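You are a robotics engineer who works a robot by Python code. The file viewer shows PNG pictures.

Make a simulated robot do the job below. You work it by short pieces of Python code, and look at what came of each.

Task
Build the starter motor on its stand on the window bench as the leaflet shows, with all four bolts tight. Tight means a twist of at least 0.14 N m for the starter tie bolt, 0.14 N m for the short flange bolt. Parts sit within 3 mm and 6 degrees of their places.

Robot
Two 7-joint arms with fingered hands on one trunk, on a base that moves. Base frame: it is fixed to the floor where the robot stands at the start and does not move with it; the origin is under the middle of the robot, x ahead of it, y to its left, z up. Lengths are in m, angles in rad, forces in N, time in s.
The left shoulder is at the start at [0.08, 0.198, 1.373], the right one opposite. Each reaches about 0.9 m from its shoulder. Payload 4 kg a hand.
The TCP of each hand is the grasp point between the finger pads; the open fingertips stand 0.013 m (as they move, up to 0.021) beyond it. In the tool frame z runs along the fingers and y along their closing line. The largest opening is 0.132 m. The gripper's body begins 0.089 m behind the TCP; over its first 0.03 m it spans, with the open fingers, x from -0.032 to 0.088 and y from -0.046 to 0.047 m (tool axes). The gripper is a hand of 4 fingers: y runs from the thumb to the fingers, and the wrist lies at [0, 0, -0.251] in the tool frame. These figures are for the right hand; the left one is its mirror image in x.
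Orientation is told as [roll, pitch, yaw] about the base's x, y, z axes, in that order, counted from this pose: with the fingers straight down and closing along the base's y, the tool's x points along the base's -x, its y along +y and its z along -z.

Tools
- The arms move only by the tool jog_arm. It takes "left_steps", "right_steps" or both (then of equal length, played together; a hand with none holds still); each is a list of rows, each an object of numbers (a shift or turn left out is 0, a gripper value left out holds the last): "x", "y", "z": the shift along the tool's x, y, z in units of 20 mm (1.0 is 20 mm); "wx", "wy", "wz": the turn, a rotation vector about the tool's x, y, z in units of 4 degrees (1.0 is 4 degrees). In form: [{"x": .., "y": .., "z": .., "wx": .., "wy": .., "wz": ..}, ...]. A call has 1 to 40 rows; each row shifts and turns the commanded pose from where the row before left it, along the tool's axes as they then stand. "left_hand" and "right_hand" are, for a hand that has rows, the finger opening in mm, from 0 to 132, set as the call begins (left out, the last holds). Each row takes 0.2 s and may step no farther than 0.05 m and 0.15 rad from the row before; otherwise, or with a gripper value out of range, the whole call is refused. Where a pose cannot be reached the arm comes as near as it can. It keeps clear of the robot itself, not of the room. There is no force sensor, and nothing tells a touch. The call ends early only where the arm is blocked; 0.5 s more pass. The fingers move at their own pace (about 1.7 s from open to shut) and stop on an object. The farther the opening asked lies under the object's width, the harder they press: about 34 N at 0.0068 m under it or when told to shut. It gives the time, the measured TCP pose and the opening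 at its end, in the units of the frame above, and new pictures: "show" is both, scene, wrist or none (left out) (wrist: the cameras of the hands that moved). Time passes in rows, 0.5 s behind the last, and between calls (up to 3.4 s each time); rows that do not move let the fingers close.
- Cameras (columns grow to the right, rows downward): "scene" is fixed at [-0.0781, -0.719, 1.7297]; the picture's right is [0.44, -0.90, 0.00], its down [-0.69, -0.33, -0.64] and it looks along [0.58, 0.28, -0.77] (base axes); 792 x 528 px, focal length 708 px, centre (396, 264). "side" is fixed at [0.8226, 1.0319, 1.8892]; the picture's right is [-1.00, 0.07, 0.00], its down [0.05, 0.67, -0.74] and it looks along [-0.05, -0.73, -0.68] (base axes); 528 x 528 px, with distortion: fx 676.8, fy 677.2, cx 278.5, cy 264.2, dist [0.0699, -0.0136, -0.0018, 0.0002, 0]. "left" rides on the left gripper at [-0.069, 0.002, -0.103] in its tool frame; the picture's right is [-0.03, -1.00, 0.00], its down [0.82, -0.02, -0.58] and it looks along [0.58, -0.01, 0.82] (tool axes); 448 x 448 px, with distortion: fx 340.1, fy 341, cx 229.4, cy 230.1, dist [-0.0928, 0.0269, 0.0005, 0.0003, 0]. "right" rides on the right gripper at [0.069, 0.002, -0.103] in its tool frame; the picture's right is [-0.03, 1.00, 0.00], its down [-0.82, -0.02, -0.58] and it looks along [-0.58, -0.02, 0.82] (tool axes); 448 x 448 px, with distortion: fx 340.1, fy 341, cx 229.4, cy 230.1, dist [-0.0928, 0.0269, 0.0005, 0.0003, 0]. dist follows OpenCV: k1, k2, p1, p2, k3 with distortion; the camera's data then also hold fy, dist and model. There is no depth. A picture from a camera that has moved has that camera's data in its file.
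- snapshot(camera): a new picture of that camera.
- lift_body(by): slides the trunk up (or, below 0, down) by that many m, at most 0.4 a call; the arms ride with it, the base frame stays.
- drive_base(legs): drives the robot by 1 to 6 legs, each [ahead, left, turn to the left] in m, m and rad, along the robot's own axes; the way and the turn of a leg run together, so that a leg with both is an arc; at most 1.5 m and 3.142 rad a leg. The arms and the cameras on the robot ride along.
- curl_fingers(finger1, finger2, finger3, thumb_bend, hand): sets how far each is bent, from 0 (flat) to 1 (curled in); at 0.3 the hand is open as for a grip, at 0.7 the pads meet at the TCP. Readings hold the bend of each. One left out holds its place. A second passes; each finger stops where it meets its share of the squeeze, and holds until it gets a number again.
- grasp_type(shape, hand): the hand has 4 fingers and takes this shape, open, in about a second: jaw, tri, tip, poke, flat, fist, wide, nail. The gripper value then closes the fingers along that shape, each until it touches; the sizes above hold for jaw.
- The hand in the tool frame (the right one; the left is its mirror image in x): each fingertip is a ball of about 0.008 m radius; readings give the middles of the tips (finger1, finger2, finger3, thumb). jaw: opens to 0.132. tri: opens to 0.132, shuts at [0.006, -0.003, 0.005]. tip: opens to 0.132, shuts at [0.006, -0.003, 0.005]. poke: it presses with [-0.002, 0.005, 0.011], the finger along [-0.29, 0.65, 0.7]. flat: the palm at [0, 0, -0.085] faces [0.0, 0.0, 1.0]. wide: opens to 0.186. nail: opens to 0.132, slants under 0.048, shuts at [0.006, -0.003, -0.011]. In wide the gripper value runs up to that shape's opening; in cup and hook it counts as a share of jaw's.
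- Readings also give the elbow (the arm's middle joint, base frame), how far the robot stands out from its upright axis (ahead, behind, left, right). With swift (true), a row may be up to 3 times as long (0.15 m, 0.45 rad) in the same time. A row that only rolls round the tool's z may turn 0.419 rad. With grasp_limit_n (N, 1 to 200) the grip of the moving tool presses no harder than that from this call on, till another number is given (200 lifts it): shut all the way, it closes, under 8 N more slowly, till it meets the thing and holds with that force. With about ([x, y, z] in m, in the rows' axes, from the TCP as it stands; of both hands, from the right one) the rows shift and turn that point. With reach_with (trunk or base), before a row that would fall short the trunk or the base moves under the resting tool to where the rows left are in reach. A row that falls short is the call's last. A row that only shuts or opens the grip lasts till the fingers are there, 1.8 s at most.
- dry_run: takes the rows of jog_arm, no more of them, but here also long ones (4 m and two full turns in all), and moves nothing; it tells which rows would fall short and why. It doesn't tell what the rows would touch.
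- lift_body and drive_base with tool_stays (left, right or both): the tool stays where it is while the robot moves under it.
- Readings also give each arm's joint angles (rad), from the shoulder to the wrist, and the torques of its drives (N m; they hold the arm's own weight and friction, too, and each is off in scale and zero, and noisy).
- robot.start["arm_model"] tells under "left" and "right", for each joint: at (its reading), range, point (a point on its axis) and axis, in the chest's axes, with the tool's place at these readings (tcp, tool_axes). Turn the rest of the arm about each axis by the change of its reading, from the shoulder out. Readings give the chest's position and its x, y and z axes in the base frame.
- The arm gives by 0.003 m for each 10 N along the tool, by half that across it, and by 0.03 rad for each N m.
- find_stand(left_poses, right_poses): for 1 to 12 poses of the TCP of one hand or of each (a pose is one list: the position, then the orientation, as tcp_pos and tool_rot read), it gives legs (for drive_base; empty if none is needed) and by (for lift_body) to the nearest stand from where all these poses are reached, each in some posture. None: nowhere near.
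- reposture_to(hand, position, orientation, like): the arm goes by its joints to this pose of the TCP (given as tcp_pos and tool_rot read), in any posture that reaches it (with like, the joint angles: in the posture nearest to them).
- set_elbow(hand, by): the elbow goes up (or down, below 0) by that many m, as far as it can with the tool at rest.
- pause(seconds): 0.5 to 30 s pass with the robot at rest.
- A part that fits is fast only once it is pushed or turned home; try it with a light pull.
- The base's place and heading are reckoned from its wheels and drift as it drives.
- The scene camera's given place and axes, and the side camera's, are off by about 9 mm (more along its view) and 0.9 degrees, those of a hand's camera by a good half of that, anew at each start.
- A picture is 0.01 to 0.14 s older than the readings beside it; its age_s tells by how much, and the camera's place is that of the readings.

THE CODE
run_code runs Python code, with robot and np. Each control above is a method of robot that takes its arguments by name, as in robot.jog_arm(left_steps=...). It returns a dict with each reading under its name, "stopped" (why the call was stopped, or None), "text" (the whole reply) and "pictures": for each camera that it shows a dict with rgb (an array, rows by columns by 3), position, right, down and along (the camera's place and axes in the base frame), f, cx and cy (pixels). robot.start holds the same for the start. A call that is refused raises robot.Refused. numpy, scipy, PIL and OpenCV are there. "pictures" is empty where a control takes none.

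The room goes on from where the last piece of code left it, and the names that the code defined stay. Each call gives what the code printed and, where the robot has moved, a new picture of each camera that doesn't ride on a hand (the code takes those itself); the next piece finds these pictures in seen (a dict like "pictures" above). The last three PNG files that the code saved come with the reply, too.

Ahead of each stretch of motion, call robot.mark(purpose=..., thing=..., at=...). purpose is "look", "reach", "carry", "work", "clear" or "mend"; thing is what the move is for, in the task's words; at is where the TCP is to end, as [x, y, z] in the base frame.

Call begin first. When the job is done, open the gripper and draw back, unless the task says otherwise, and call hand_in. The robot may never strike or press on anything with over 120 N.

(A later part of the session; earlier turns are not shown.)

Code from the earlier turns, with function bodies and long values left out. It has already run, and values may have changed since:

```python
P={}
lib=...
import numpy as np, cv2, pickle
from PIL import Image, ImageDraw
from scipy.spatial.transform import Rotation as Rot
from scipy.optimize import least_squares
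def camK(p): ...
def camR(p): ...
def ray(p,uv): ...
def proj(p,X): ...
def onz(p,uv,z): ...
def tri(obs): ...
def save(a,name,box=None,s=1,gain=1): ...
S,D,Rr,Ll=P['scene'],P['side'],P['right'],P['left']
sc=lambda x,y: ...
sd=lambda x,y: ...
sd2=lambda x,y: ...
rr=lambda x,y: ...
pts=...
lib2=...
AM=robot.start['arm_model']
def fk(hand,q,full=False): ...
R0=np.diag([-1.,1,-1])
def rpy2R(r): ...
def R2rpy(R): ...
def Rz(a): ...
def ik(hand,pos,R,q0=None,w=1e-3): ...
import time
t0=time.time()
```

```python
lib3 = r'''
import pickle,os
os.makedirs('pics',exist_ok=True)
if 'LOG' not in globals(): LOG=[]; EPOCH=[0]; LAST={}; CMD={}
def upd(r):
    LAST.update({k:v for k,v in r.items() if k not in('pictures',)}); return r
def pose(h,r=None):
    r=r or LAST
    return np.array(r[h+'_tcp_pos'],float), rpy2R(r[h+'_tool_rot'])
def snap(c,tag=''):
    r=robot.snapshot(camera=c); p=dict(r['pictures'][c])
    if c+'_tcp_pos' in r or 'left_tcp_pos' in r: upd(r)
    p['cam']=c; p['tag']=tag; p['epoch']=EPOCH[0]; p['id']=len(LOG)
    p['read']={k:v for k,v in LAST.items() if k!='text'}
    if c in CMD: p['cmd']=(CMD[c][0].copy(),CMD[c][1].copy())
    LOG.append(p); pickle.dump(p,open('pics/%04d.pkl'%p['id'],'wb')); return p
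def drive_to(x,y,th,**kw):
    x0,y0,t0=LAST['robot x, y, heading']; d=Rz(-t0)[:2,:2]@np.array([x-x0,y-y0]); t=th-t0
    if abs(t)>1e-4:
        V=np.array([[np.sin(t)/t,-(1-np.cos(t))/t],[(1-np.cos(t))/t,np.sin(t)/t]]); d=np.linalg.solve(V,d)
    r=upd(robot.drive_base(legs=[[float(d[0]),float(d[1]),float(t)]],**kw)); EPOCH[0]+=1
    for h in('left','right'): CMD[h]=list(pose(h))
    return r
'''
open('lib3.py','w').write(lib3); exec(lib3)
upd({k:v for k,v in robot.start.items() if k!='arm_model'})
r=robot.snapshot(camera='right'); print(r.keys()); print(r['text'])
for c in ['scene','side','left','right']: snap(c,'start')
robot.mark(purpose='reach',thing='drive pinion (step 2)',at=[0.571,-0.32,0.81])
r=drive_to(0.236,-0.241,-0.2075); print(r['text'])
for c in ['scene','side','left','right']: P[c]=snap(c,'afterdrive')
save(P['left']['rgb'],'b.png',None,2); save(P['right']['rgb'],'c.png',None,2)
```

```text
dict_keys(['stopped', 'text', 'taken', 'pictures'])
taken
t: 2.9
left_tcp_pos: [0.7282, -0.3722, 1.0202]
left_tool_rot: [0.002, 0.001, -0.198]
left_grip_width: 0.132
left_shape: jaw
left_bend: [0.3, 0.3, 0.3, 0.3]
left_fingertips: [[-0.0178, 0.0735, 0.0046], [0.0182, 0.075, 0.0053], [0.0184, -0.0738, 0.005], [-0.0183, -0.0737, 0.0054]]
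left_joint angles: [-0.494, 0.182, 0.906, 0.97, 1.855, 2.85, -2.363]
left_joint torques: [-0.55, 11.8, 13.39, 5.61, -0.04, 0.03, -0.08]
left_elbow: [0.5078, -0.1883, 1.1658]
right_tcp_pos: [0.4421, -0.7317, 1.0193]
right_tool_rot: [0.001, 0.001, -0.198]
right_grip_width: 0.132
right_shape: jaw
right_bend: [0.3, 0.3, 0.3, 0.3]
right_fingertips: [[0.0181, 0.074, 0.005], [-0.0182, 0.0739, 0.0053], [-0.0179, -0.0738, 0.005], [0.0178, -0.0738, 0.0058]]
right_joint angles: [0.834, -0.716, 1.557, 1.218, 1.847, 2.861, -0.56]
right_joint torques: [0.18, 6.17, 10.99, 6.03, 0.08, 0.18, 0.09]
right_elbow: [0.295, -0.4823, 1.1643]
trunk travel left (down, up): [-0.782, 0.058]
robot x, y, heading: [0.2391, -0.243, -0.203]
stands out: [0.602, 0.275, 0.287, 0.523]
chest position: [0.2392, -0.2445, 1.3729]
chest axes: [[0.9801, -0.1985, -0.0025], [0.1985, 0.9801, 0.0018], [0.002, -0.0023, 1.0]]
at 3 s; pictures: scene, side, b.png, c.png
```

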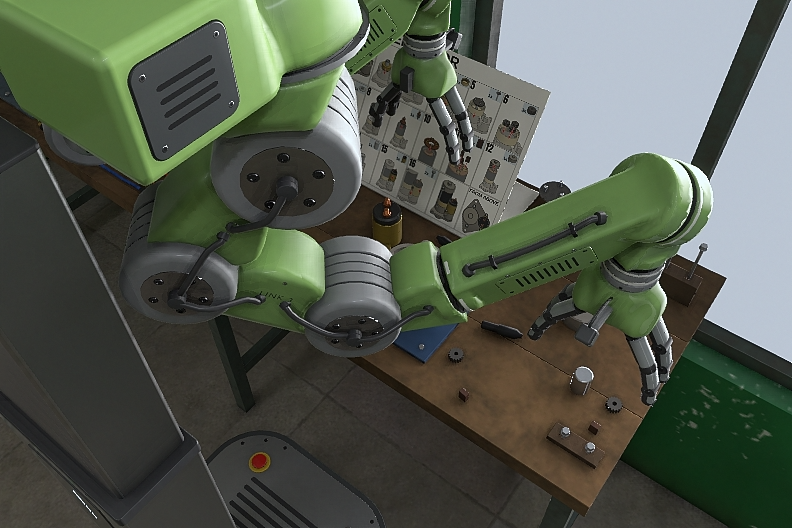

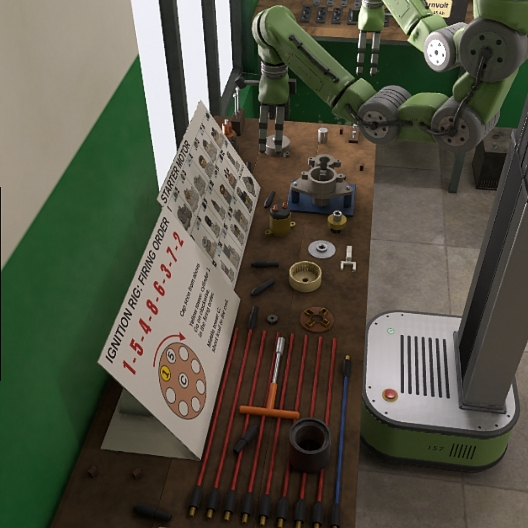

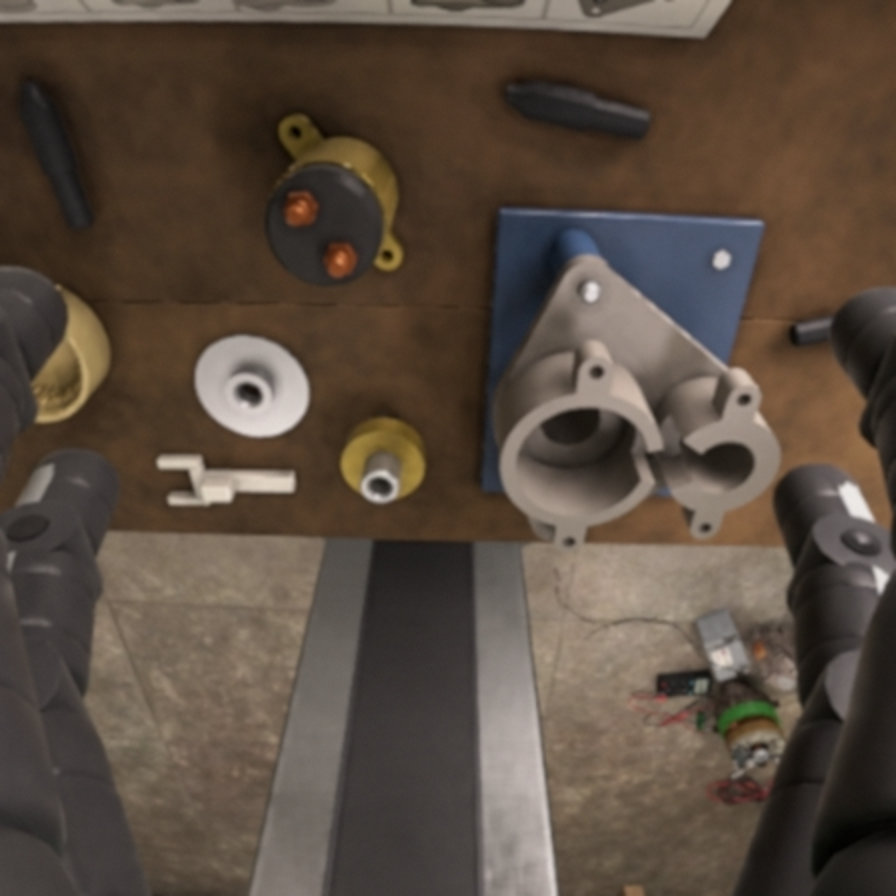

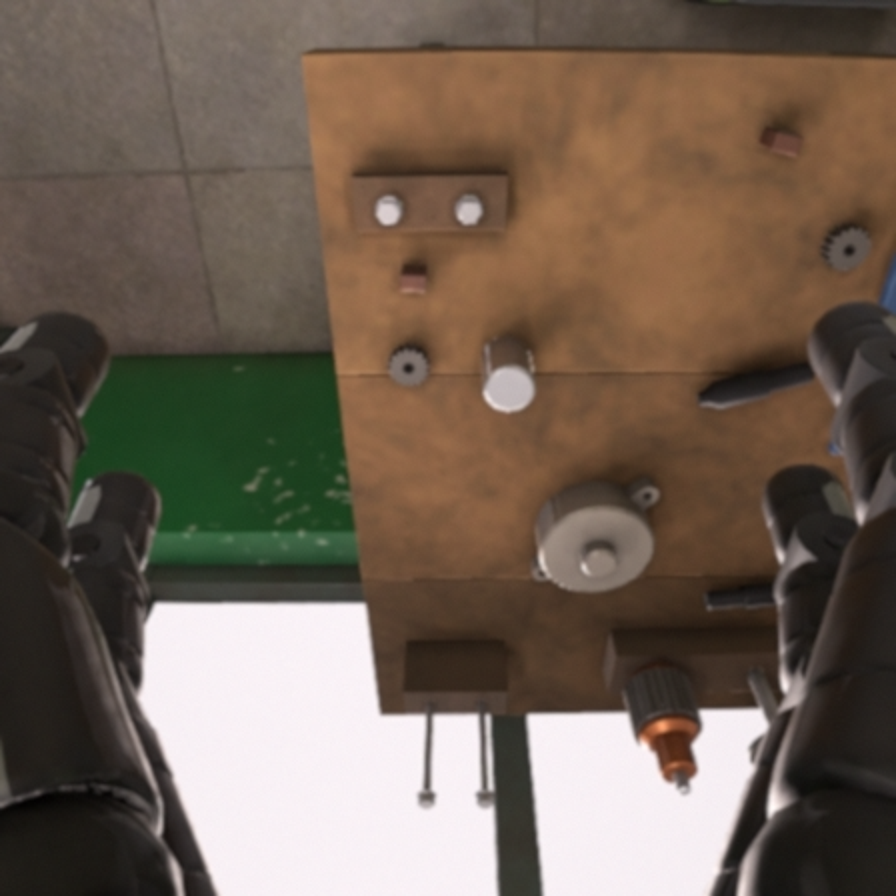

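```python
save(P['left']['rgb'],'a.png',(235,95,400,285),7)
save(P['left']['rgb'],'b.png',(70,160,225,265),8)
Ll=P['left']
for k,uv in {'tie far':rr(596,371),'tie near':rr(569,542),'sol far':rr(745,398),'sol near':rr(706,527)}.items(): print(k,onz(Ll,uv,0.862))
print(onz(Ll,rr(380,486),0.812))
```

```text
tie far [ 0.6521 -0.4196  0.862 ]
tie near [ 0.5556 -0.4     0.862 ]
sol far [ 0.6275 -0.4851  0.862 ]
sol near [ 0.5533 -0.4702  0.862 ]
[ 0.5711 -0.299   0.812 ]
at 3 s; pictures: a.png, b.png
```

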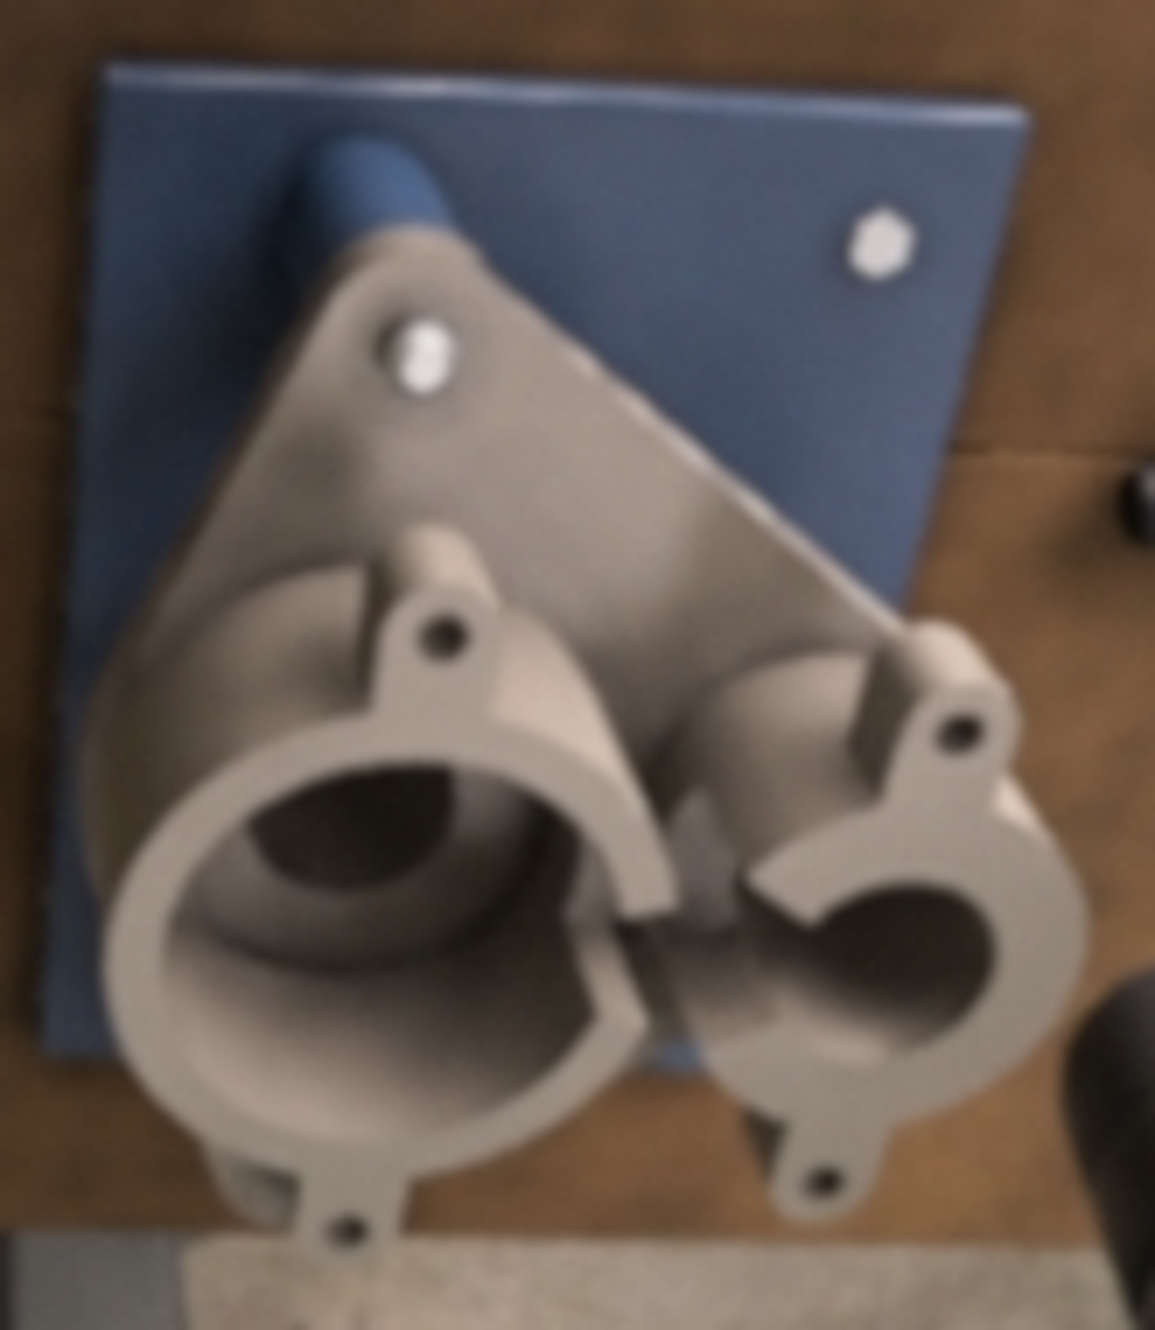

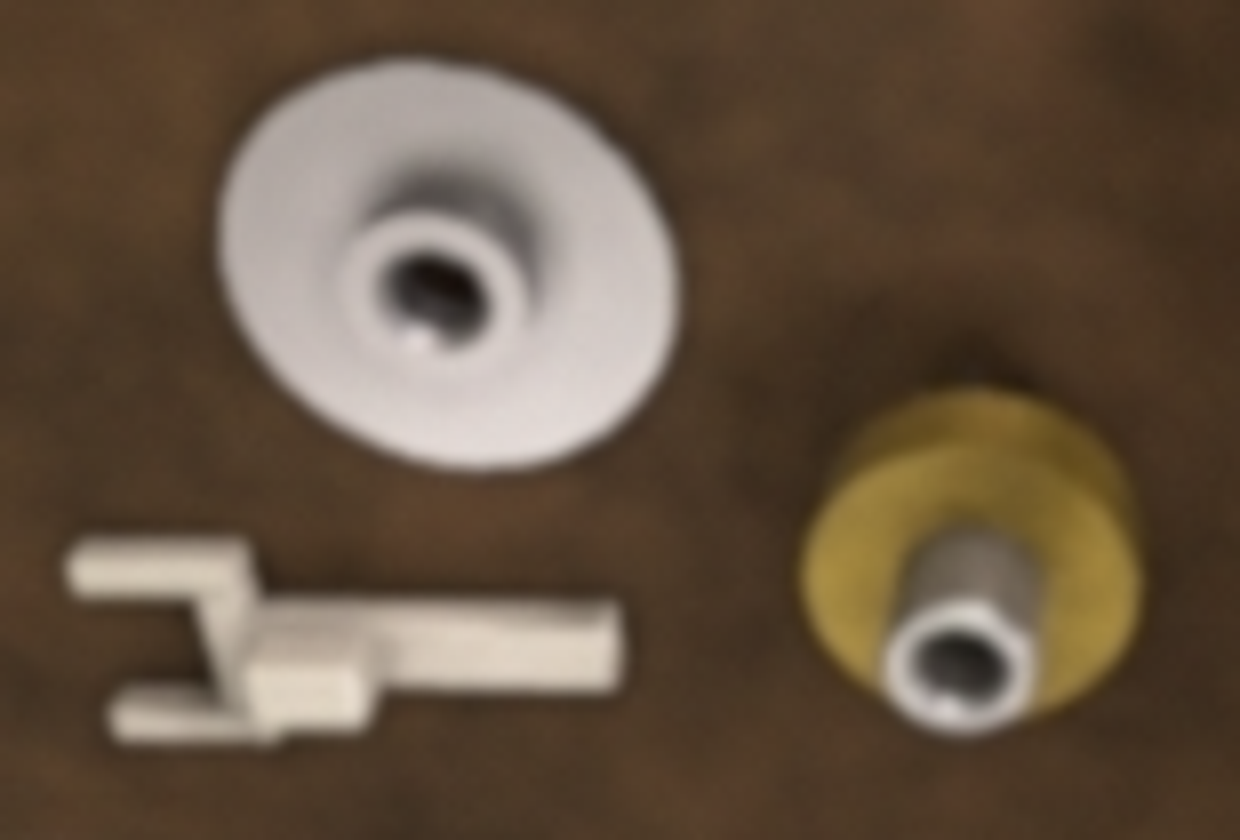

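```python
lib4 = r'''
from scipy.spatial.transform import Slerp
from scipy.ndimage import gaussian_filter1d
TH=-0.2
def Rdown(yaw): return rpy2R([0,0,yaw])
def path(h,wps,v=0.035,w=0.13,blend=0.03,n=None,ease=True):
    """wps: list of (pos,R or None). returns list of (p,R) samples"""
    p0,Rr0=CMD[h]; Ps=[np.array(p0)]; Rs=[Rr0]
    for p,R in wps:
        Ps.append(np.array(p,float) if p is not None else Ps[-1]); Rs.append(R if R is not None else Rs[-1])
    seg=[max(np.linalg.norm(Ps[i+1]-Ps[i]),Rot.from_matrix(Rs[i].T@Rs[i+1]).magnitude()*v/w,1e-6) for i in range(len(Ps)-1)]
    s=np.r_[0,np.cumsum(seg)]; Lt=s[-1]; sl=Slerp(s,Rot.from_matrix(Rs)); Ps=np.array(Ps)
    N=n or int(max(1,np.ceil(Lt/v*(1.3 if ease else 1))))
    if ease and N>2:
        k=max(1,int(round(N*0.25))); vel=np.ones(N)
        for i in range(k): vel[i]=vel[N-1-i]=min(vel[i],(i+1)/(k+1))
    else: vel=np.ones(N)
    ss=np.cumsum(vel)/vel.sum()*Lt
    out=[]
    for x in ss:
        x=min(x,Lt); p=np.array([np.interp(x,s,Ps[:,j]) for j in range(3)])
        for i in range(1,len(Ps)-1):
            b=min(blend,seg[i-1]/2,seg[i]/2)
            if abs(x-s[i])<b:
                t=(x-s[i]+b)/(2*b); A=Ps[i]+(Ps[i-1]-Ps[i])*b/seg[i-1]; B=Ps[i]+(Ps[i+1]-Ps[i])*b/seg[i]
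                p=(1-t)**2*A+2*t*(1-t)*Ps[i]+t*t*B
        out.append((p,sl([x]).as_matrix()[0]))
    return out
def torows(h,S):
    p,R=CMD[h]; rows=[]
    for q,Q in S:
        d=R.T@(q-p)/0.02; w=Rot.from_matrix(R.T@Q).as_rotvec()/np.radians(4)
        rows.append({k:float(round(x,5)) for k,x in zip(['x','y','z','wx','wy','wz'],np.r_[d,w])}); p,R=q,Q
    return rows
def status(h):
    p,R=pose(h); cp,cR=CMD[h]
    print(h,'pos',p,'rpy',np.array(LAST[h+'_tool_rot']),'| meas-cmd mm',np.round((p-cp)*1000,1),'mrad',np.round(Rot.from_matrix(R@cR.T).as_rotvec()*1000,1),'w',LAST[h+'_grip_width'],'t',LAST['t'])
def play(S,grip={},dry=False,quiet=False,**kw):
    """S: dict hand->samples"""
    N=max(len(x) for x in S.values()); a={}
    for h in S:
        S[h]=list(S[h])+[S[h][-1]]*(N-len(S[h])); a[h+'_steps']=torows(h,S[h])
    if dry:
        r=robot.dry_run(**a); print(r['text']); return r
    for h,g in grip.items():
        if g is not None: a[h+'_hand']=float(g)
    r=upd(robot.jog_arm(**a,**kw))
    for h in S: CMD[h]=[S[h][-1][0].copy(),S[h][-1][1].copy()]
    if r['stopped']: print('STOPPED',r['stopped']); print(r['text'])
    if not quiet:
        for h in S: status(h)
    return r
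def go(h,wps,grip=None,dry=False,v=0.035,w=0.13,blend=0.03,n=None,ease=True,**kw):
    return play({h:path(h,wps,v,w,blend,n,ease)},{h:grip},dry,**kw)
def go2(wl,wr,gl=None,gr=None,dry=False,v=0.035,w=0.13,blend=0.03,**kw):
    n=max(len(path('left',wl,v,w,blend)),len(path('right',wr,v,w,blend)))
    return play({'left':path('left',wl,v,w,blend,n),'right':path('right',wr,v,w,blend,n)},{'left':gl,'right':gr},dry,**kw)
def grip(h,g,n=1,**kw):
    r=play({h:[tuple(CMD[h])]*n},{h:g},**kw); print('tips',np.round(np.array(LAST[h+'_fingertips'])*1000,1).tolist(),LAST[h+'_bend']); return r
def tips(h): print('tips',np.round(np.array(LAST[h+'_fingertips'])*1000,1).tolist(),LAST[h+'_bend'],LAST[h+'_shape'])
C0=np.array([0.6038,-0.4098,0])
def B(u,v,z): return C0+Rz(TH)@np.array([u,v,z])
def toB(p): return (np.array(p)-C0)@Rz(TH)
'''
open('lib4.py','w').write(lib4); exec(lib4)
for h in ('left','right'): CMD[h]=[pose(h)[0],Rdown(-0.199)]
print(toB(CMD['left'][0]),toB(CMD['right'][0]))
robot.mark(purpose='reach',thing='drive pinion (step 2)',at=[0.571,-0.30,0.81])
r=upd(robot.grasp_type(shape='tip',hand='left')); print(r['text'])
go('left',[(B(0.03,0.08,0.95),Rdown(TH+0.5))],dry=True)
```

```text
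[0.1145 0.0616 1.0202] [-0.0945 -0.3476  1.0193]
t: 3.8
left_tcp_pos: [0.7268, -0.3718, 1.0211]
left_tool_rot: [0.0, 0.001, -0.198]
left_grip_width: 0.132
left_shape: tip
left_bend: [0.3, 0.3, 0.3, 0.3]
left_fingertips: [[-0.0178, 0.0735, 0.0046], [0.0182, 0.075, 0.0053], [0.0184, -0.0738, 0.005], [-0.0183, -0.0737, 0.0054]]
left_joint angles: [-0.494, 0.183, 0.904, 0.972, 1.857, 2.85, -2.363]
left_joint torques: [-0.56, 12.64, 12.95, 5.42, 0.08, -0.12, -0.01]
left_elbow: [0.5054, -0.1869, 1.1661]
right_tcp_pos: [0.4429, -0.7299, 1.0212]
right_tool_rot: [0.001, 0.001, -0.2]
right_grip_width: 0.132
right_shape: jaw
right_bend: [0.3, 0.3, 0.3, 0.3]
right_fingertips: [[0.0181, 0.074, 0.005], [-0.0182, 0.0739, 0.0053], [-0.0179, -0.0738, 0.005], [0.0178, -0.0738, 0.0058]]
right_joint angles: [0.834, -0.714, 1.557, 1.218, 1.847, 2.861, -0.56]
right_joint torques: [-0.02, 7.25, 10.42, 5.73, 0.12, 0.07, 0.11]
right_elbow: [0.295, -0.4823, 1.1643]
trunk travel left (down, up): [-0.782, 0.058]
robot x, y, heading: [0.239, -0.2428, -0.202]
stands out: [0.601, 0.275, 0.288, 0.522]
chest position: [0.2371, -0.242, 1.3731]
chest axes: [[0.9801, -0.1984, -0.0015], [0.1984, 0.9801, 0.0009], [0.0013, -0.0011, 1.0]]
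every row is in reach
left fingertips at the last pose, as now bent (base frame): [[0.642, -0.26, 0.946], [0.608, -0.271, 0.946], [0.651, -0.412, 0.946], [0.686, -0.401, 0.946]]
at 4 s; pictures: scene, side
```

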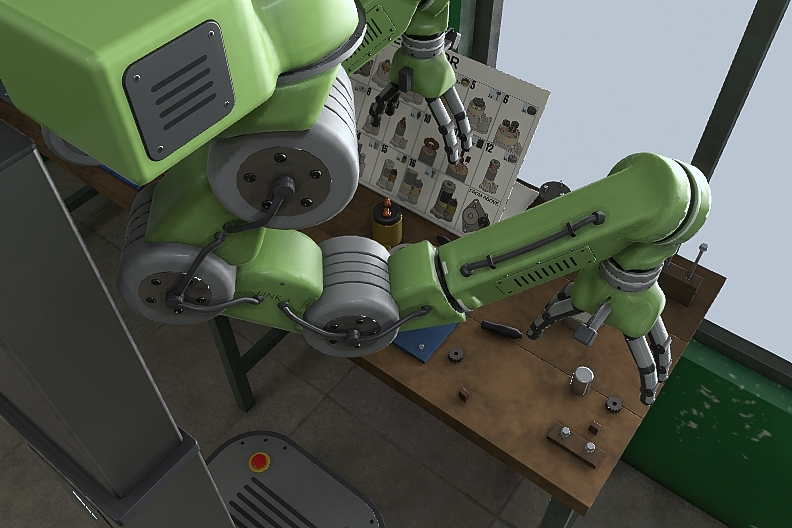

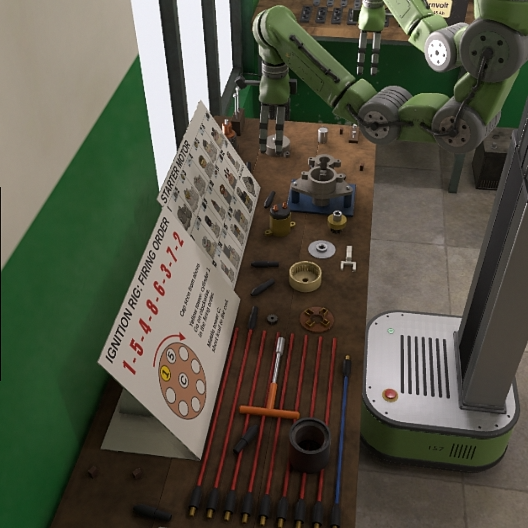

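```python
for c in ['scene','side','left','right']: P[c]=snap(c,'settled')
go('left',[(B(0.02,0.075,0.94),Rdown(TH+0.6))],grip=40); tips('left')
P['left']=snap('left','way1'); save(P['left']['rgb'],'a.png',None,2)
```

```text
left pos [ 0.6364 -0.3385  0.9415] rpy [-0.001  0.003  0.395] | meas-cmd mm [-1.9  1.8  1.5] mrad [-2.1  2.4 -5. ] w 0.0376 t 6.1
tips [[-18.3, 25.7, 5.0], [17.8, 26.0, 5.3], [17.6, -26.4, 4.3], [-17.8, -26.9, 5.3]] [0.59, 0.59, 0.59, 0.59] tip
at 6 s; pictures: scene, side, a.png
```

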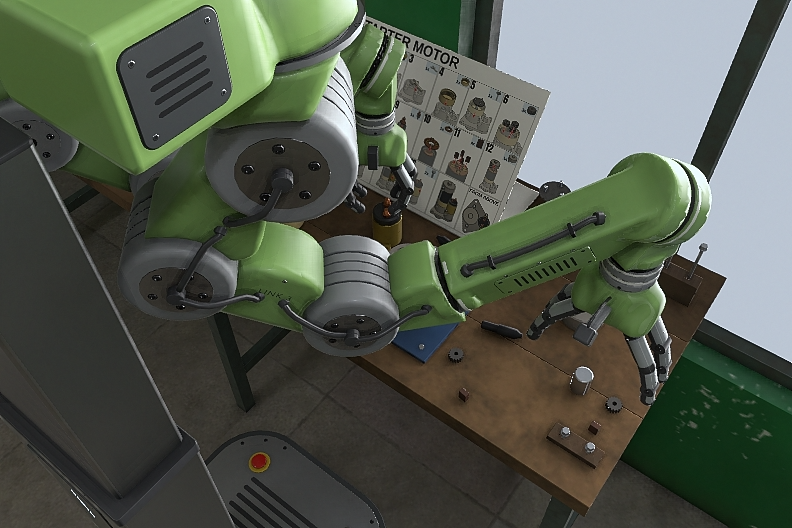

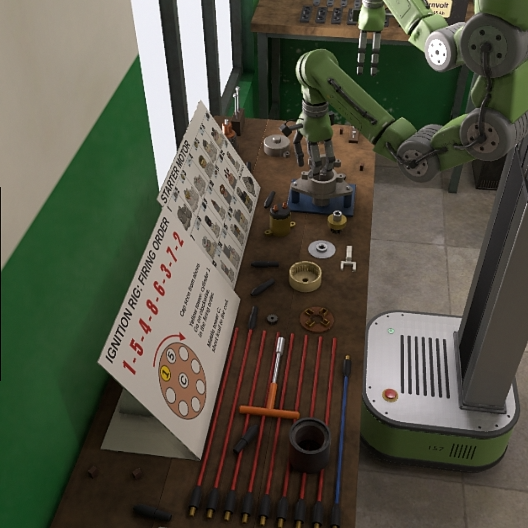

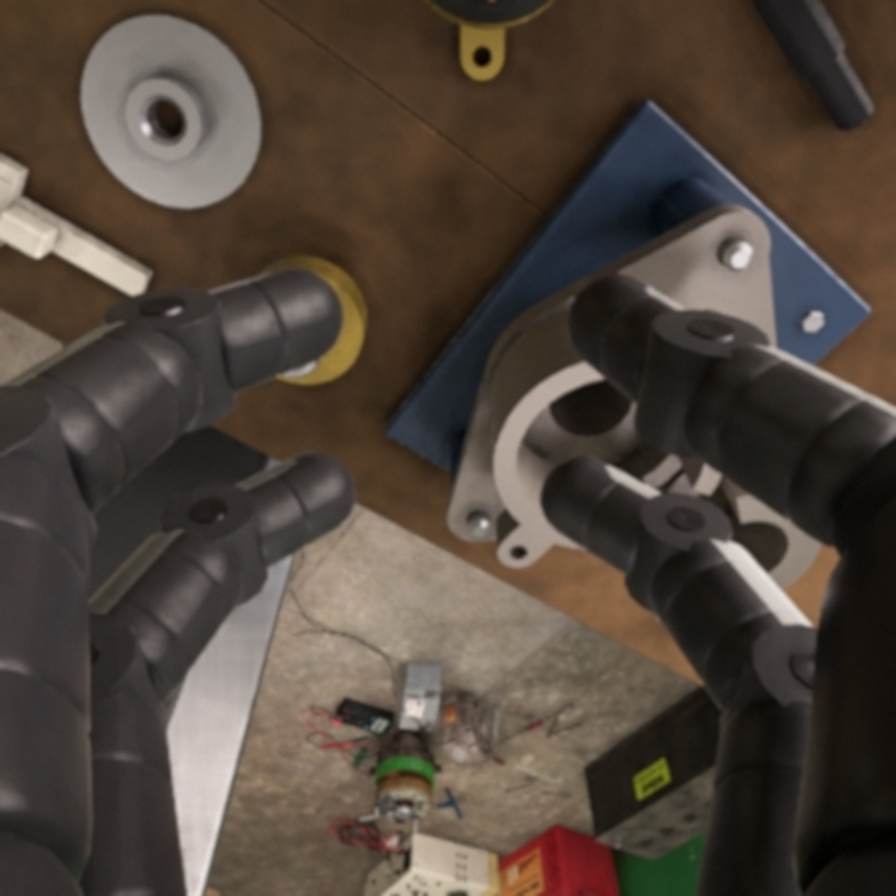

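```python
p=LOG[10]; print(p['cam'],p['tag'])
X,e=tri([(p,rr(380,486)),(LOG[3],rr(665,608))]); print(X,e,toB(X))
go('left',[(B(-0.052,0.092,0.90),Rdown(TH+np.pi/2))]); tips('left')
P['left']=snap('left','way2'); save(P['left']['rgb'],'a.png',None,2)
```

```text
left settled
[ 0.573  -0.3055  0.8151] [0.0066 0.0066] [-0.0509  0.0961  0.8151]
left pos [ 0.5685 -0.3075  0.9012] rpy [-0.005 -0.003  1.373] | meas-cmd mm [-2.6  1.8  1.2] mrad [ 2.  -5.5  2.2] w 0.0387 t 8.4
tips [[-18.9, 27.7, 4.9], [18.0, 28.1, 5.5], [17.7, -28.0, 4.8], [-17.8, -28.2, 5.1]] [0.58, 0.58, 0.58, 0.58] tip
at 8 s; pictures: scene, side, a.png
```

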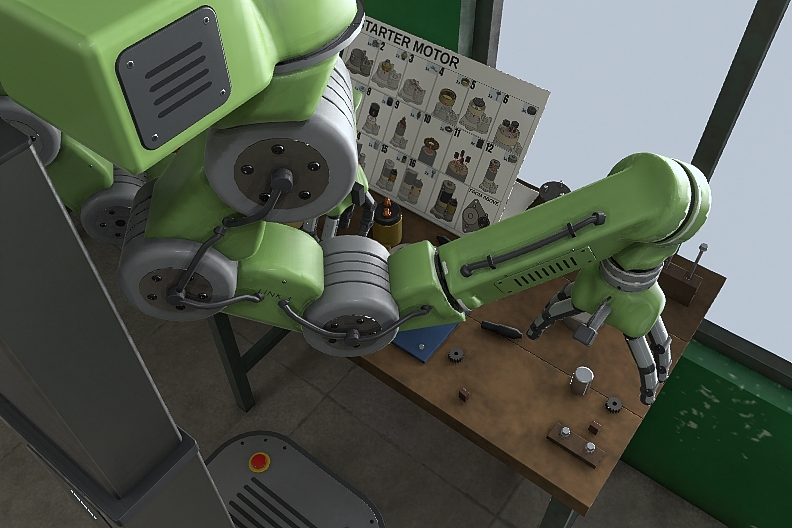

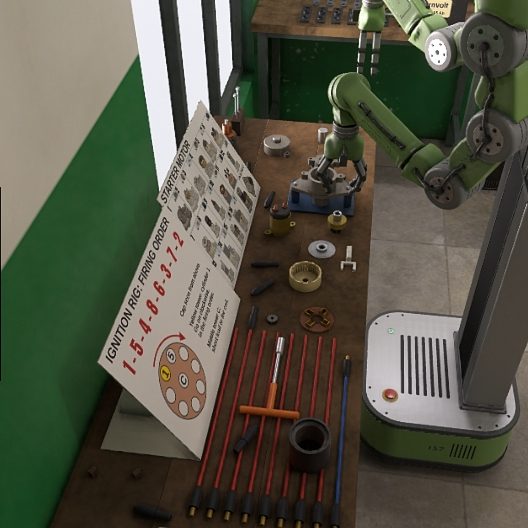

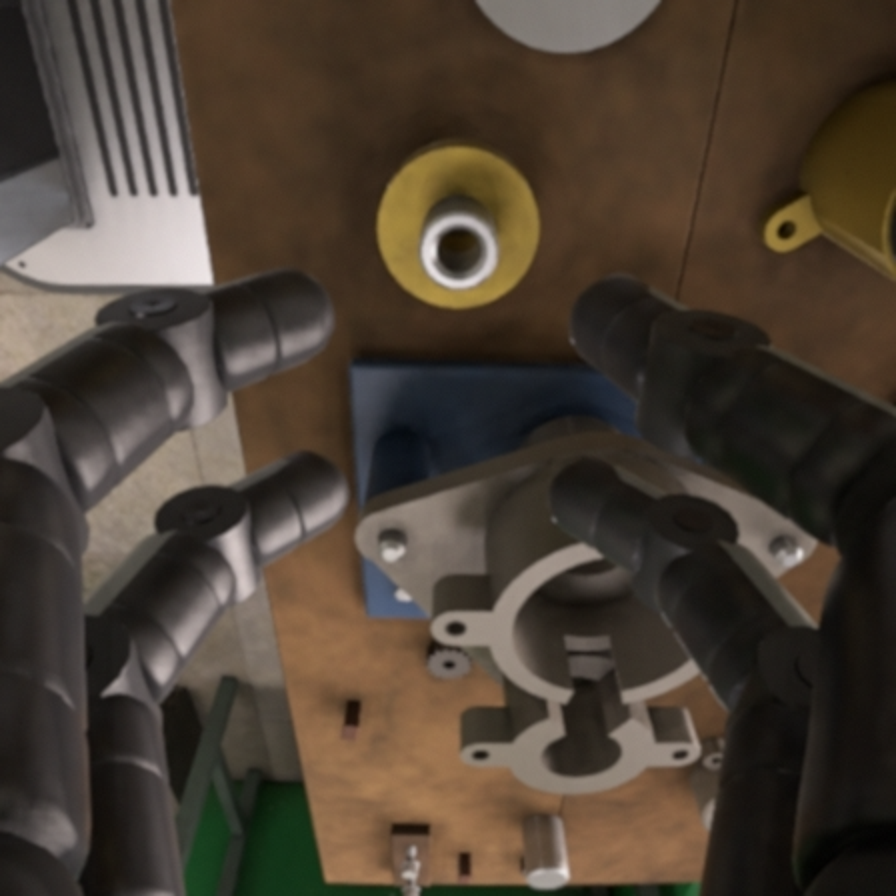

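```python
lib5 = r'''
from scipy.ndimage import map_coordinates
if 'PAR' not in globals(): PAR={}; PRI={}; OBS={}
def par(name,val,sig=None):
    PAR[name]=float(val)
    if sig is not None: PRI[name]=(float(val),sig)
    else: PRI.pop(name,None)
EXT={}
for h,i in (('left',2),('right',3)):
    p=LOG[i]; tp,tR=pose(h,p['read']); EXT[h]=(tR.T@(p['position']-tp),tR.T@camR(p))
def k6(pre): return [pre+'_%d'%i for i in range(6)]
def initpic(i,sp=0.0008,sr=0.002):
    for j,n in enumerate(k6('p%d'%i)):
        if n not in PAR: par(n,0,sp if j<3 else sr)
for h in ('left','right','scene','side'):
    for j,n in enumerate(k6(h)):
        if n not in PAR: par(n,0,(0.005 if j<3 else 0.009)*(1 if h in EXT else 2))
def v6(Q,pre): return np.array([Q.get(n,0.) for n in k6(pre)])
def rv(w):
    t=np.sqrt(w@w)
    K=np.array([[0,-w[2],w[1]],[w[2],0,-w[0]],[-w[1],w[0],0]])
    return np.eye(3)+K if t<1e-9 else np.eye(3)+np.sin(t)/t*K+(1-np.cos(t))/t/t*K@K
_pc={}
def tcp(i,Q=None):
    Q=PAR if Q is None else Q; p=LOG[i]
    if i not in _pc: _pc[i]=pose(p['cam'],p['read'])
    tp,tR=_pc[i]; d=v6(Q,'p%d'%i)
    return tp+d[:3], rv(d[3:])@tR
def toolcam(h,Q=None):
    Q=PAR if Q is None else Q; d=v6(Q,h); return EXT[h][0]+d[:3], rv(d[3:])@EXT[h][1]
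def cam(i,Q=None,tool=False):
    Q=PAR if Q is None else Q; p=LOG[i]; h=p['cam']
    if h in EXT:
        c,R=toolcam(h,Q)
        if not tool:
            tp,tR=tcp(i,Q); c=tp+tR@c; R=tR@R
    else:
        d=v6(Q,h); c=p['position']+d[:3]; R=rv(d[3:])@camR(p)
    o={k:p[k] for k in ('f','fy','cx','cy','dist') if k in p}; o.update(position=c,right=R[:,0],down=R[:,1],along=R[:,2]); return o
def addpt(key,i,fun,uv,sig=0.6,tool=False): OBS[key,i]=dict(i=i,fun=fun,uv=np.array(uv,float),sig=sig,tool=tool,kind='pt')
def curve2d(i,fun,Q=None,tool=False):
    Q=PAR if Q is None else Q; c=cam(i,Q,tool)
    X=fun(Q,c) if getattr(fun,'needcam',False) else fun(Q)
    return proj(c,X)
def addedge(key,i,fun,search=3,sig=0.3,mask=None,tool=False,thr=4,sel=None,sign=0,fingers=True):
    uv=curve2d(i,fun,None,tool); t=np.gradient(uv,axis=0); t/=np.linalg.norm(t,axis=1)[:,None]+1e-12; n=np.c_[t[:,1],-t[:,0]]
    im=LOG[i]['rgb'].astype(float); Hh,W=im.shape[:2]; s=np.arange(-search-1,search+1.01,0.25)
    ok=(uv[:,0]>3)&(uv[:,0]<W-4)&(uv[:,1]>3)&(uv[:,1]<Hh-4)
    if sel is not None: ok&=sel(uv) if callable(sel) else sel
    if mask is None and fingers and LOG[i]['cam'] in EXT: mask=fmask(i)
    if mask is not None: ok&=~mask[np.clip(uv[:,1].round().astype(int),0,Hh-1),np.clip(uv[:,0].round().astype(int),0,W-1)]
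    idx=[];M=[]
    for k in np.where(ok)[0]:
        g=uv[k]+s[:,None,None]*n[k]+np.array([-1,0,1.])[None,:,None]*t[k]
        pr=np.stack([map_coordinates(im[:,:,c],[g[...,1],g[...,0]],order=1,mode='nearest').mean(1) for c in range(3)],1)
        d=gaussian_filter1d(pr,2.5,axis=0,order=1,mode='nearest')*4; m=np.sqrt((d**2).mean(1))
        if sign: m=m*(np.sign(d.sum(1))==sign)
        j=4+np.argmax(m[4:-4])
        if j<=4 or j>=len(s)-5 or m[j]<thr: continue
        o=0.5*(m[j-1]-m[j+1])/(m[j-1]-2*m[j]+m[j+1]-1e-9)
        idx.append(k); M.append(uv[k]+(s[j]+0.25*o)*n[k])
    if len(idx)<3: OBS.pop((key,i),None); return 0
    OBS[key,i]=dict(i=i,fun=fun,idx=np.array(idx),uv=np.array(M),n=n[idx],sig=sig*max(1,np.sqrt(len(idx)/12)),tool=tool,kind='edge'); return len(idx)
def res1(o,Q):
    uv=curve2d(o['i'],o['fun'],Q,o['tool'])
    if o['kind']=='pt': return (uv-o['uv']).ravel()
    return ((uv[o['idx']]-o['uv'])*o['n']).sum(1)
class Track(dict):
    def __init__(s,*a): super().__init__(*a); s.used=set()
    def __getitem__(s,k): s.used.add(k); return super().__getitem__(k)
    def get(s,k,d=None): s.used.add(k); return super().get(k,d)
def solve(keys=None,free=None,fix=(),it=8,verbose=True,c=0.6):
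    obs=[OBS[k] for k in (keys if keys is not None else OBS) if k in OBS]; dep=[]
    for o in obs:
        T=Track(PAR); res1(o,T); dep.append([n for n in T.used if n in PAR])
    names=sorted({n for d in dep for n in d if (free is None or any(n==f or n.startswith(f+'_') or n.startswith(f+'.') for f in free)) and not any(n==f or n.startswith(f+'_') or n.startswith(f+'.') for f in fix)})
    ix={n:j for j,n in enumerate(names)}; N=len(names)
    for _ in range(it):
        A=np.eye(N)*1e-2; b=np.zeros(N)
        for o,d in zip(obs,dep):
            d=[n for n in d if n in ix]
            if not d: continue
            r=res1(o,PAR); J=np.zeros((len(r),len(d)))
            for j,n in enumerate(d):
                v=PAR[n]; PAR[n]=v+1e-6; J[:,j]=(res1(o,PAR)-r)/1e-6; PAR[n]=v
            cc=c if o['kind']=='edge' else max(3*o['sig'],np.median(np.abs(r)) if _<it/2 else 0)
            w=1/(1+(r/cc)**2)/o['sig']**2; jj=[ix[n] for n in d]
            A[np.ix_(jj,jj)]+=J.T@(J*w[:,None]); b[jj]-=J.T@(w*r)
        for n in names:
            if n in PRI: m,s=PRI[n]; A[ix[n],ix[n]]+=1/s**2; b[ix[n]]-=(PAR[n]-m)/s**2
        dx=np.linalg.solve(A,b)
        for n in names: PAR[n]+=dx[ix[n]]
        if np.abs(dx).max()<2e-6: break
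    sd=np.sqrt(np.diag(np.linalg.inv(A))); SD.update(dict(zip(names,sd)))
    if verbose:
        import re
        print(' '.join('%s=%.2f(%.2f)'%(n,PAR[n]*1000,SD[n]*1000) for n in names if not re.match(r'p\d+_\d',n)))
    return names
if 'SD' not in globals(): SD={}
def report(keys=None):
    print(' '.join('%s@%d:%.2f/%d'%(k[0],k[1],np.median(np.abs(res1(OBS[k],PAR)))*1.5,len(res1(OBS[k],PAR))) for k in (keys if keys is not None else OBS) if k in OBS))
def show(i,name,box=None,s=2,extra=(),gain=1,obs=True):
    a=np.clip(LOG[i]['rgb']*float(gain),0,255).astype(np.uint8); box=box or (0,0,a.shape[1],a.shape[0])
    im=Image.fromarray(a).crop(box); im=im.resize((int(im.width*s),int(im.height*s)),Image.BICUBIC); d=ImageDraw.Draw(im)
    T=lambda uv:(np.reshape(uv,(-1,2))+0.5-np.array(box[:2]))*s
    def dots(uv,col,r=1):
        for x,y in T(uv):
            if abs(x)<1e4 and abs(y)<1e4: d.ellipse([x-r,y-r,x+r,y+r],fill=col)
    if obs:
      for (k,j),o in OBS.items():
        if j!=i: continue
        uv=curve2d(i,o['fun'],None,o['tool'])
        if o['kind']=='pt': dots(o['uv'],'lime',2); dots(uv,'red',1.5)
        else: dots(o['uv'],'lime',1); dots(uv[o['idx']],'red',0.7)
    for e in extra:
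        f,tl=e if isinstance(e,tuple) else (e,False)
        dots(curve2d(i,f,None,tl) if callable(f) else proj(cam(i,None,tl),f),'cyan',0.9)
    im.save(name)
def val(Q,x):
    if isinstance(x,str): return Q[x]
    if callable(x): return x(Q)
    return x
def frame(Q,o):
    a=Q.get(o+'.th',0.); c,s=np.cos(a),np.sin(a)
    R=np.array([[c,-s,0],[s,c,0],[0,0,1.]])
    if o+'.tx' in Q: R=rv(np.array([Q[o+'.tx'],Q[o+'.ty'],0]))@R
    return np.array([Q[o+'.x'],Q[o+'.y'],Q[o+'.z']]),R
def loc(o,x,y,z):
    def f(Q):
        p,R=frame(Q,o); return p+R@np.array([val(Q,x),val(Q,y),val(Q,z)])
    return f
def circ(o,r,z=0,x=0,y=0,a0=0,a1=360,n=60):
    a=np.radians(np.linspace(a0,a1,n,endpoint=(a1-a0)!=360))
    def f(Q):
        p,R=frame(Q,o); rr_=val(Q,r)
        return p+np.c_[val(Q,x)+rr_*np.cos(a),val(Q,y)+rr_*np.sin(a),np.full(n,val(Q,z))]@R.T
    return f
def line(fa,fb,t0=0.08,t1=0.92,n=20):
    t=np.linspace(t0,t1,n)[:,None]
    return lambda Q: fa(Q)*(1-t)+fb(Q)*t
def silh(o,r,z0,z1,side,x=0,y=0,n=12):
    def f(Q,c):
        p,R=frame(Q,o); cc=R.T@(c['position']-p)-np.array([val(Q,x),val(Q,y),0]); rr_=val(Q,r)
        a=np.arctan2(cc[1],cc[0])+side*np.arccos(min(1,rr_/np.hypot(cc[0],cc[1])))
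        return p+np.c_[np.full(n,val(Q,x)+rr_*np.cos(a)),np.full(n,val(Q,y)+rr_*np.sin(a)),np.linspace(val(Q,z0),val(Q,z1),n)]@R.T
    f.needcam=True; return f
def neg(n): return lambda Q:-val(Q,n)
def fmask(i): return None
'''
open('lib5.py','w').write(lib5); exec(lib5)
print(EXT); print([(p['id'],p['cam'],p['tag']) for p in LOG])
h2=lambda x,y:(x/2-0.25,y/2-0.25)
h2=lambda x,y:((x+0.5)/2-0.5,(y+0.5)/2-0.5)
def obj(o,x,y,z,th=None):
    par(o+'.x',x);par(o+'.y',y);par(o+'.z',z)
    if th is not None: par(o+'.th',th)
obj('H',0.6038,-0.4098,0.862,-0.2); par('H.a',0.048); par('H.b',0.038); par('H.d',-0.066)
par('H.fa',0.07);par('H.fz',-0.03); par('H.pu',0.085); par('H.pv0',0.04);par('H.pv1',-0.1); par('H.pz',-0.095)
F={'tieF':loc('H','H.a',0,0),'tieN':loc('H',neg('H.a'),0,0),'solF':loc('H','H.b','H.d',0),'solN':loc('H',neg('H.b'),'H.d',0),
'flF':loc('H','H.fa',0,'H.fz'),'flN':loc('H',neg('H.fa'),0,'H.fz'),
'cFL':loc('H','H.pu','H.pv0','H.pz'),'cFR':loc('H','H.pu','H.pv1','H.pz'),'cNL':loc('H',neg('H.pu'),'H.pv0','H.pz'),'cNR':loc('H',neg('H.pu'),'H.pv1','H.pz')}
for o,X in {'pin':(0.573,-0.305,0.815),'cov':(0.62,-0.235,0.77),'se':(0.68,-0.34,0.765),'pb':(0.655,-0.51,0.77)}.items(): obj(o,*X); F[o]=loc(o,0,0,0)
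M={10:dict(tieF=(596,371),tieN=(569,542),solF=(745,398),solN=(706,527),flF=(590,292),cFL=(500,210),cFR=(764,222),pb=(721,259),pin=(380,486),cov=(248,391),se=(388,256)),
12:dict(tieN=(518,552),flF=(738,256),flN=(480,523),cFL=(650,101),cFR=(872,310),cNL=(387,432),pb=(813,322),cov=(164,118),se=(482,57)),
13:dict(tieN=(456,628),solN=(481,755),solF=(679,755),flN=(392,546),flF=(788,551),cNL=(351,364),cNR=(367,617),pin=(459,250),se=(787,229))}
for i,m in M.items():
    initpic(i)
    for k,uv in m.items(): addpt(k,i,F[k],h2(*uv),sig=0.8)
solve(it=14); report()
for i in M: print(i,v6(PAR,'p%d'%i)*1000)
```

```text
{'left': (array([-0.0718,  0.0032, -0.1047]), array([[-0.0273,  0.816 ,  0.5774],
       [-0.9996, -0.0226, -0.0153],
       [ 0.0006, -0.5776,  0.8163]])), 'right': (array([ 0.0695,  0.0019, -0.1019]), array([[-0.0283, -0.8153, -0.5783],
       [ 0.9996, -0.0223, -0.0175],
       [ 0.0014, -0.5786,  0.8156]]))}
[(0, 'scene', 'start'), (1, 'side', 'start'), (2, 'left', 'start'), (3, 'right', 'start'), (4, 'scene', 'afterdrive'), (5, 'side', 'afterdrive'), (6, 'left', 'afterdrive'), (7, 'right', 'afterdrive'), (8, 'scene', 'settled'), (9, 'side', 'settled'), (10, 'left', 'settled'), (11, 'right', 'settled'), (12, 'left', 'way1'), (13, 'left', 'way2')]
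H.a=48.67(0.66) H.b=37.20(0.55) H.d=-69.23(0.93) H.fa=70.39(0.89) H.fz=-36.20(0.74) H.pu=89.85(1.12) H.pv0=39.04(0.84) H.pv1=-100.38(1.53) H.pz=-95.42(1.65) H.th=-201.00(8.62) H.x=600.36(0.99) H.y=-409.58(0.97) H.z=866.27(5.59) cov.x=616.87(2.81) cov.y=-225.68(3.44) cov.z=769.90(9.44) left_0=5.97(2.16) left_1=-1.17(1.88) left_2=0.09(5.00) left_3=4.11(4.17) left_4=-3.15(5.05) left_5=-2.26(8.09) pb.x=652.81(1.78) pb.y=-502.67(2.09) pb.z=773.45(6.63) pin.x=570.82(1.42) pin.y=-301.04(1.57) pin.z=820.89(6.17) se.x=683.03(1.73) se.y=-327.03(1.51) se.z=771.74(6.25)
tieF@10:0.31/2 tieN@10:0.46/2 solF@10:0.62/2 solN@10:0.20/2 flF@10:0.35/2 cFL@10:0.10/2 cFR@10:0.45/2 pb@10:0.19/2 pin@10:0.17/2 cov@10:0.07/2 se@10:0.46/2 tieN@12:0.29/2 flF@12:0.70/2 flN@12:0.48/2 cFL@12:0.27/2 cFR@12:0.43/2 cNL@12:0.10/2 pb@12:0.12/2 cov@12:0.05/2 se@12:0.35/2 tieN@13:0.16/2 solN@13:0.12/2 solF@13:0.65/2 flN@13:0.19/2 flF@13:0.53/2 cNL@13:0.36/2 cNR@13:0.76/2 pin@13:0.08/2 se@13:0.05/2
10 [ 0.1489 -0.2095  0.0624 -0.4551 -0.2189 -0.439 ]
12 [-0.4522  0.3129  0.1414  0.0717  0.7288  0.0649]
13 [ 0.3033 -0.1034 -0.2039  0.5563 -0.2426  0.4764]
at 8 s; pictures: none, as the robot has not moved
```

```python
for p in LOG:
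    if p['cam'] in EXT:
        tp,tR=pose(p['cam'],p['read']); print(p['id'],p['cam'],tR.T@(p['position']-tp),Rot.from_matrix(tR.T@camR(p)@EXT[p['cam']][1].T).as_rotvec()*1000,p['age_s'])
def ball(cen,r,a0=0,a1=360,n=40):
    a=np.radians(np.linspace(a0,a1,n))
    def f(Q,c):
        C=np.array(val(Q,cen),float); rr_=val(Q,r); d=C-c['position']; L=np.linalg.norm(d); d=d/L
        e1=c['right']-d*(c['right']@d); e1/=np.linalg.norm(e1); e2=np.cross(d,e1)
        rho=rr_*np.sqrt(1-(rr_/L)**2)
        return C-d*rr_**2/L+rho*(np.cos(a)[:,None]*e1+np.sin(a)[:,None]*e2)
    f.needcam=True; return f
for i,nm in ((12,'a.png'),(13,'b.png')):
    show(i,nm,(0,100,448,400),3.4,extra=[(ball(t,0.008),True) for t in LOG[i]['read']['left_fingertips']],gain=1.6)
```

```text
2 left [-0.0718  0.0032 -0.1047] [0. 0. 0.] 0.045
3 right [ 0.0695  0.0019 -0.1019] [0. 0. 0.] 0.025
6 left [-0.0703  0.0004 -0.1025] [0.8984 0.1442 3.2087] 0.044
7 right [ 0.0675  0.0008 -0.1045] [-3.5585  2.1467 -1.4866] 0.024
10 left [-0.07    0.0011 -0.102 ] [0.9179 1.0409 4.0173] 0.045
11 right [ 0.0678 -0.0008 -0.1034] [-3.0832  0.453  -3.2267] 0.026
12 left [-0.0701  0.0008 -0.1033] [ 0.3296 -0.7155  2.743 ] 0.033
13 left [-0.0696 -0.0007 -0.1037] [0.2347 0.3773 5.0092] 0.038
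at 8 s; pictures: a.png, b.png
```

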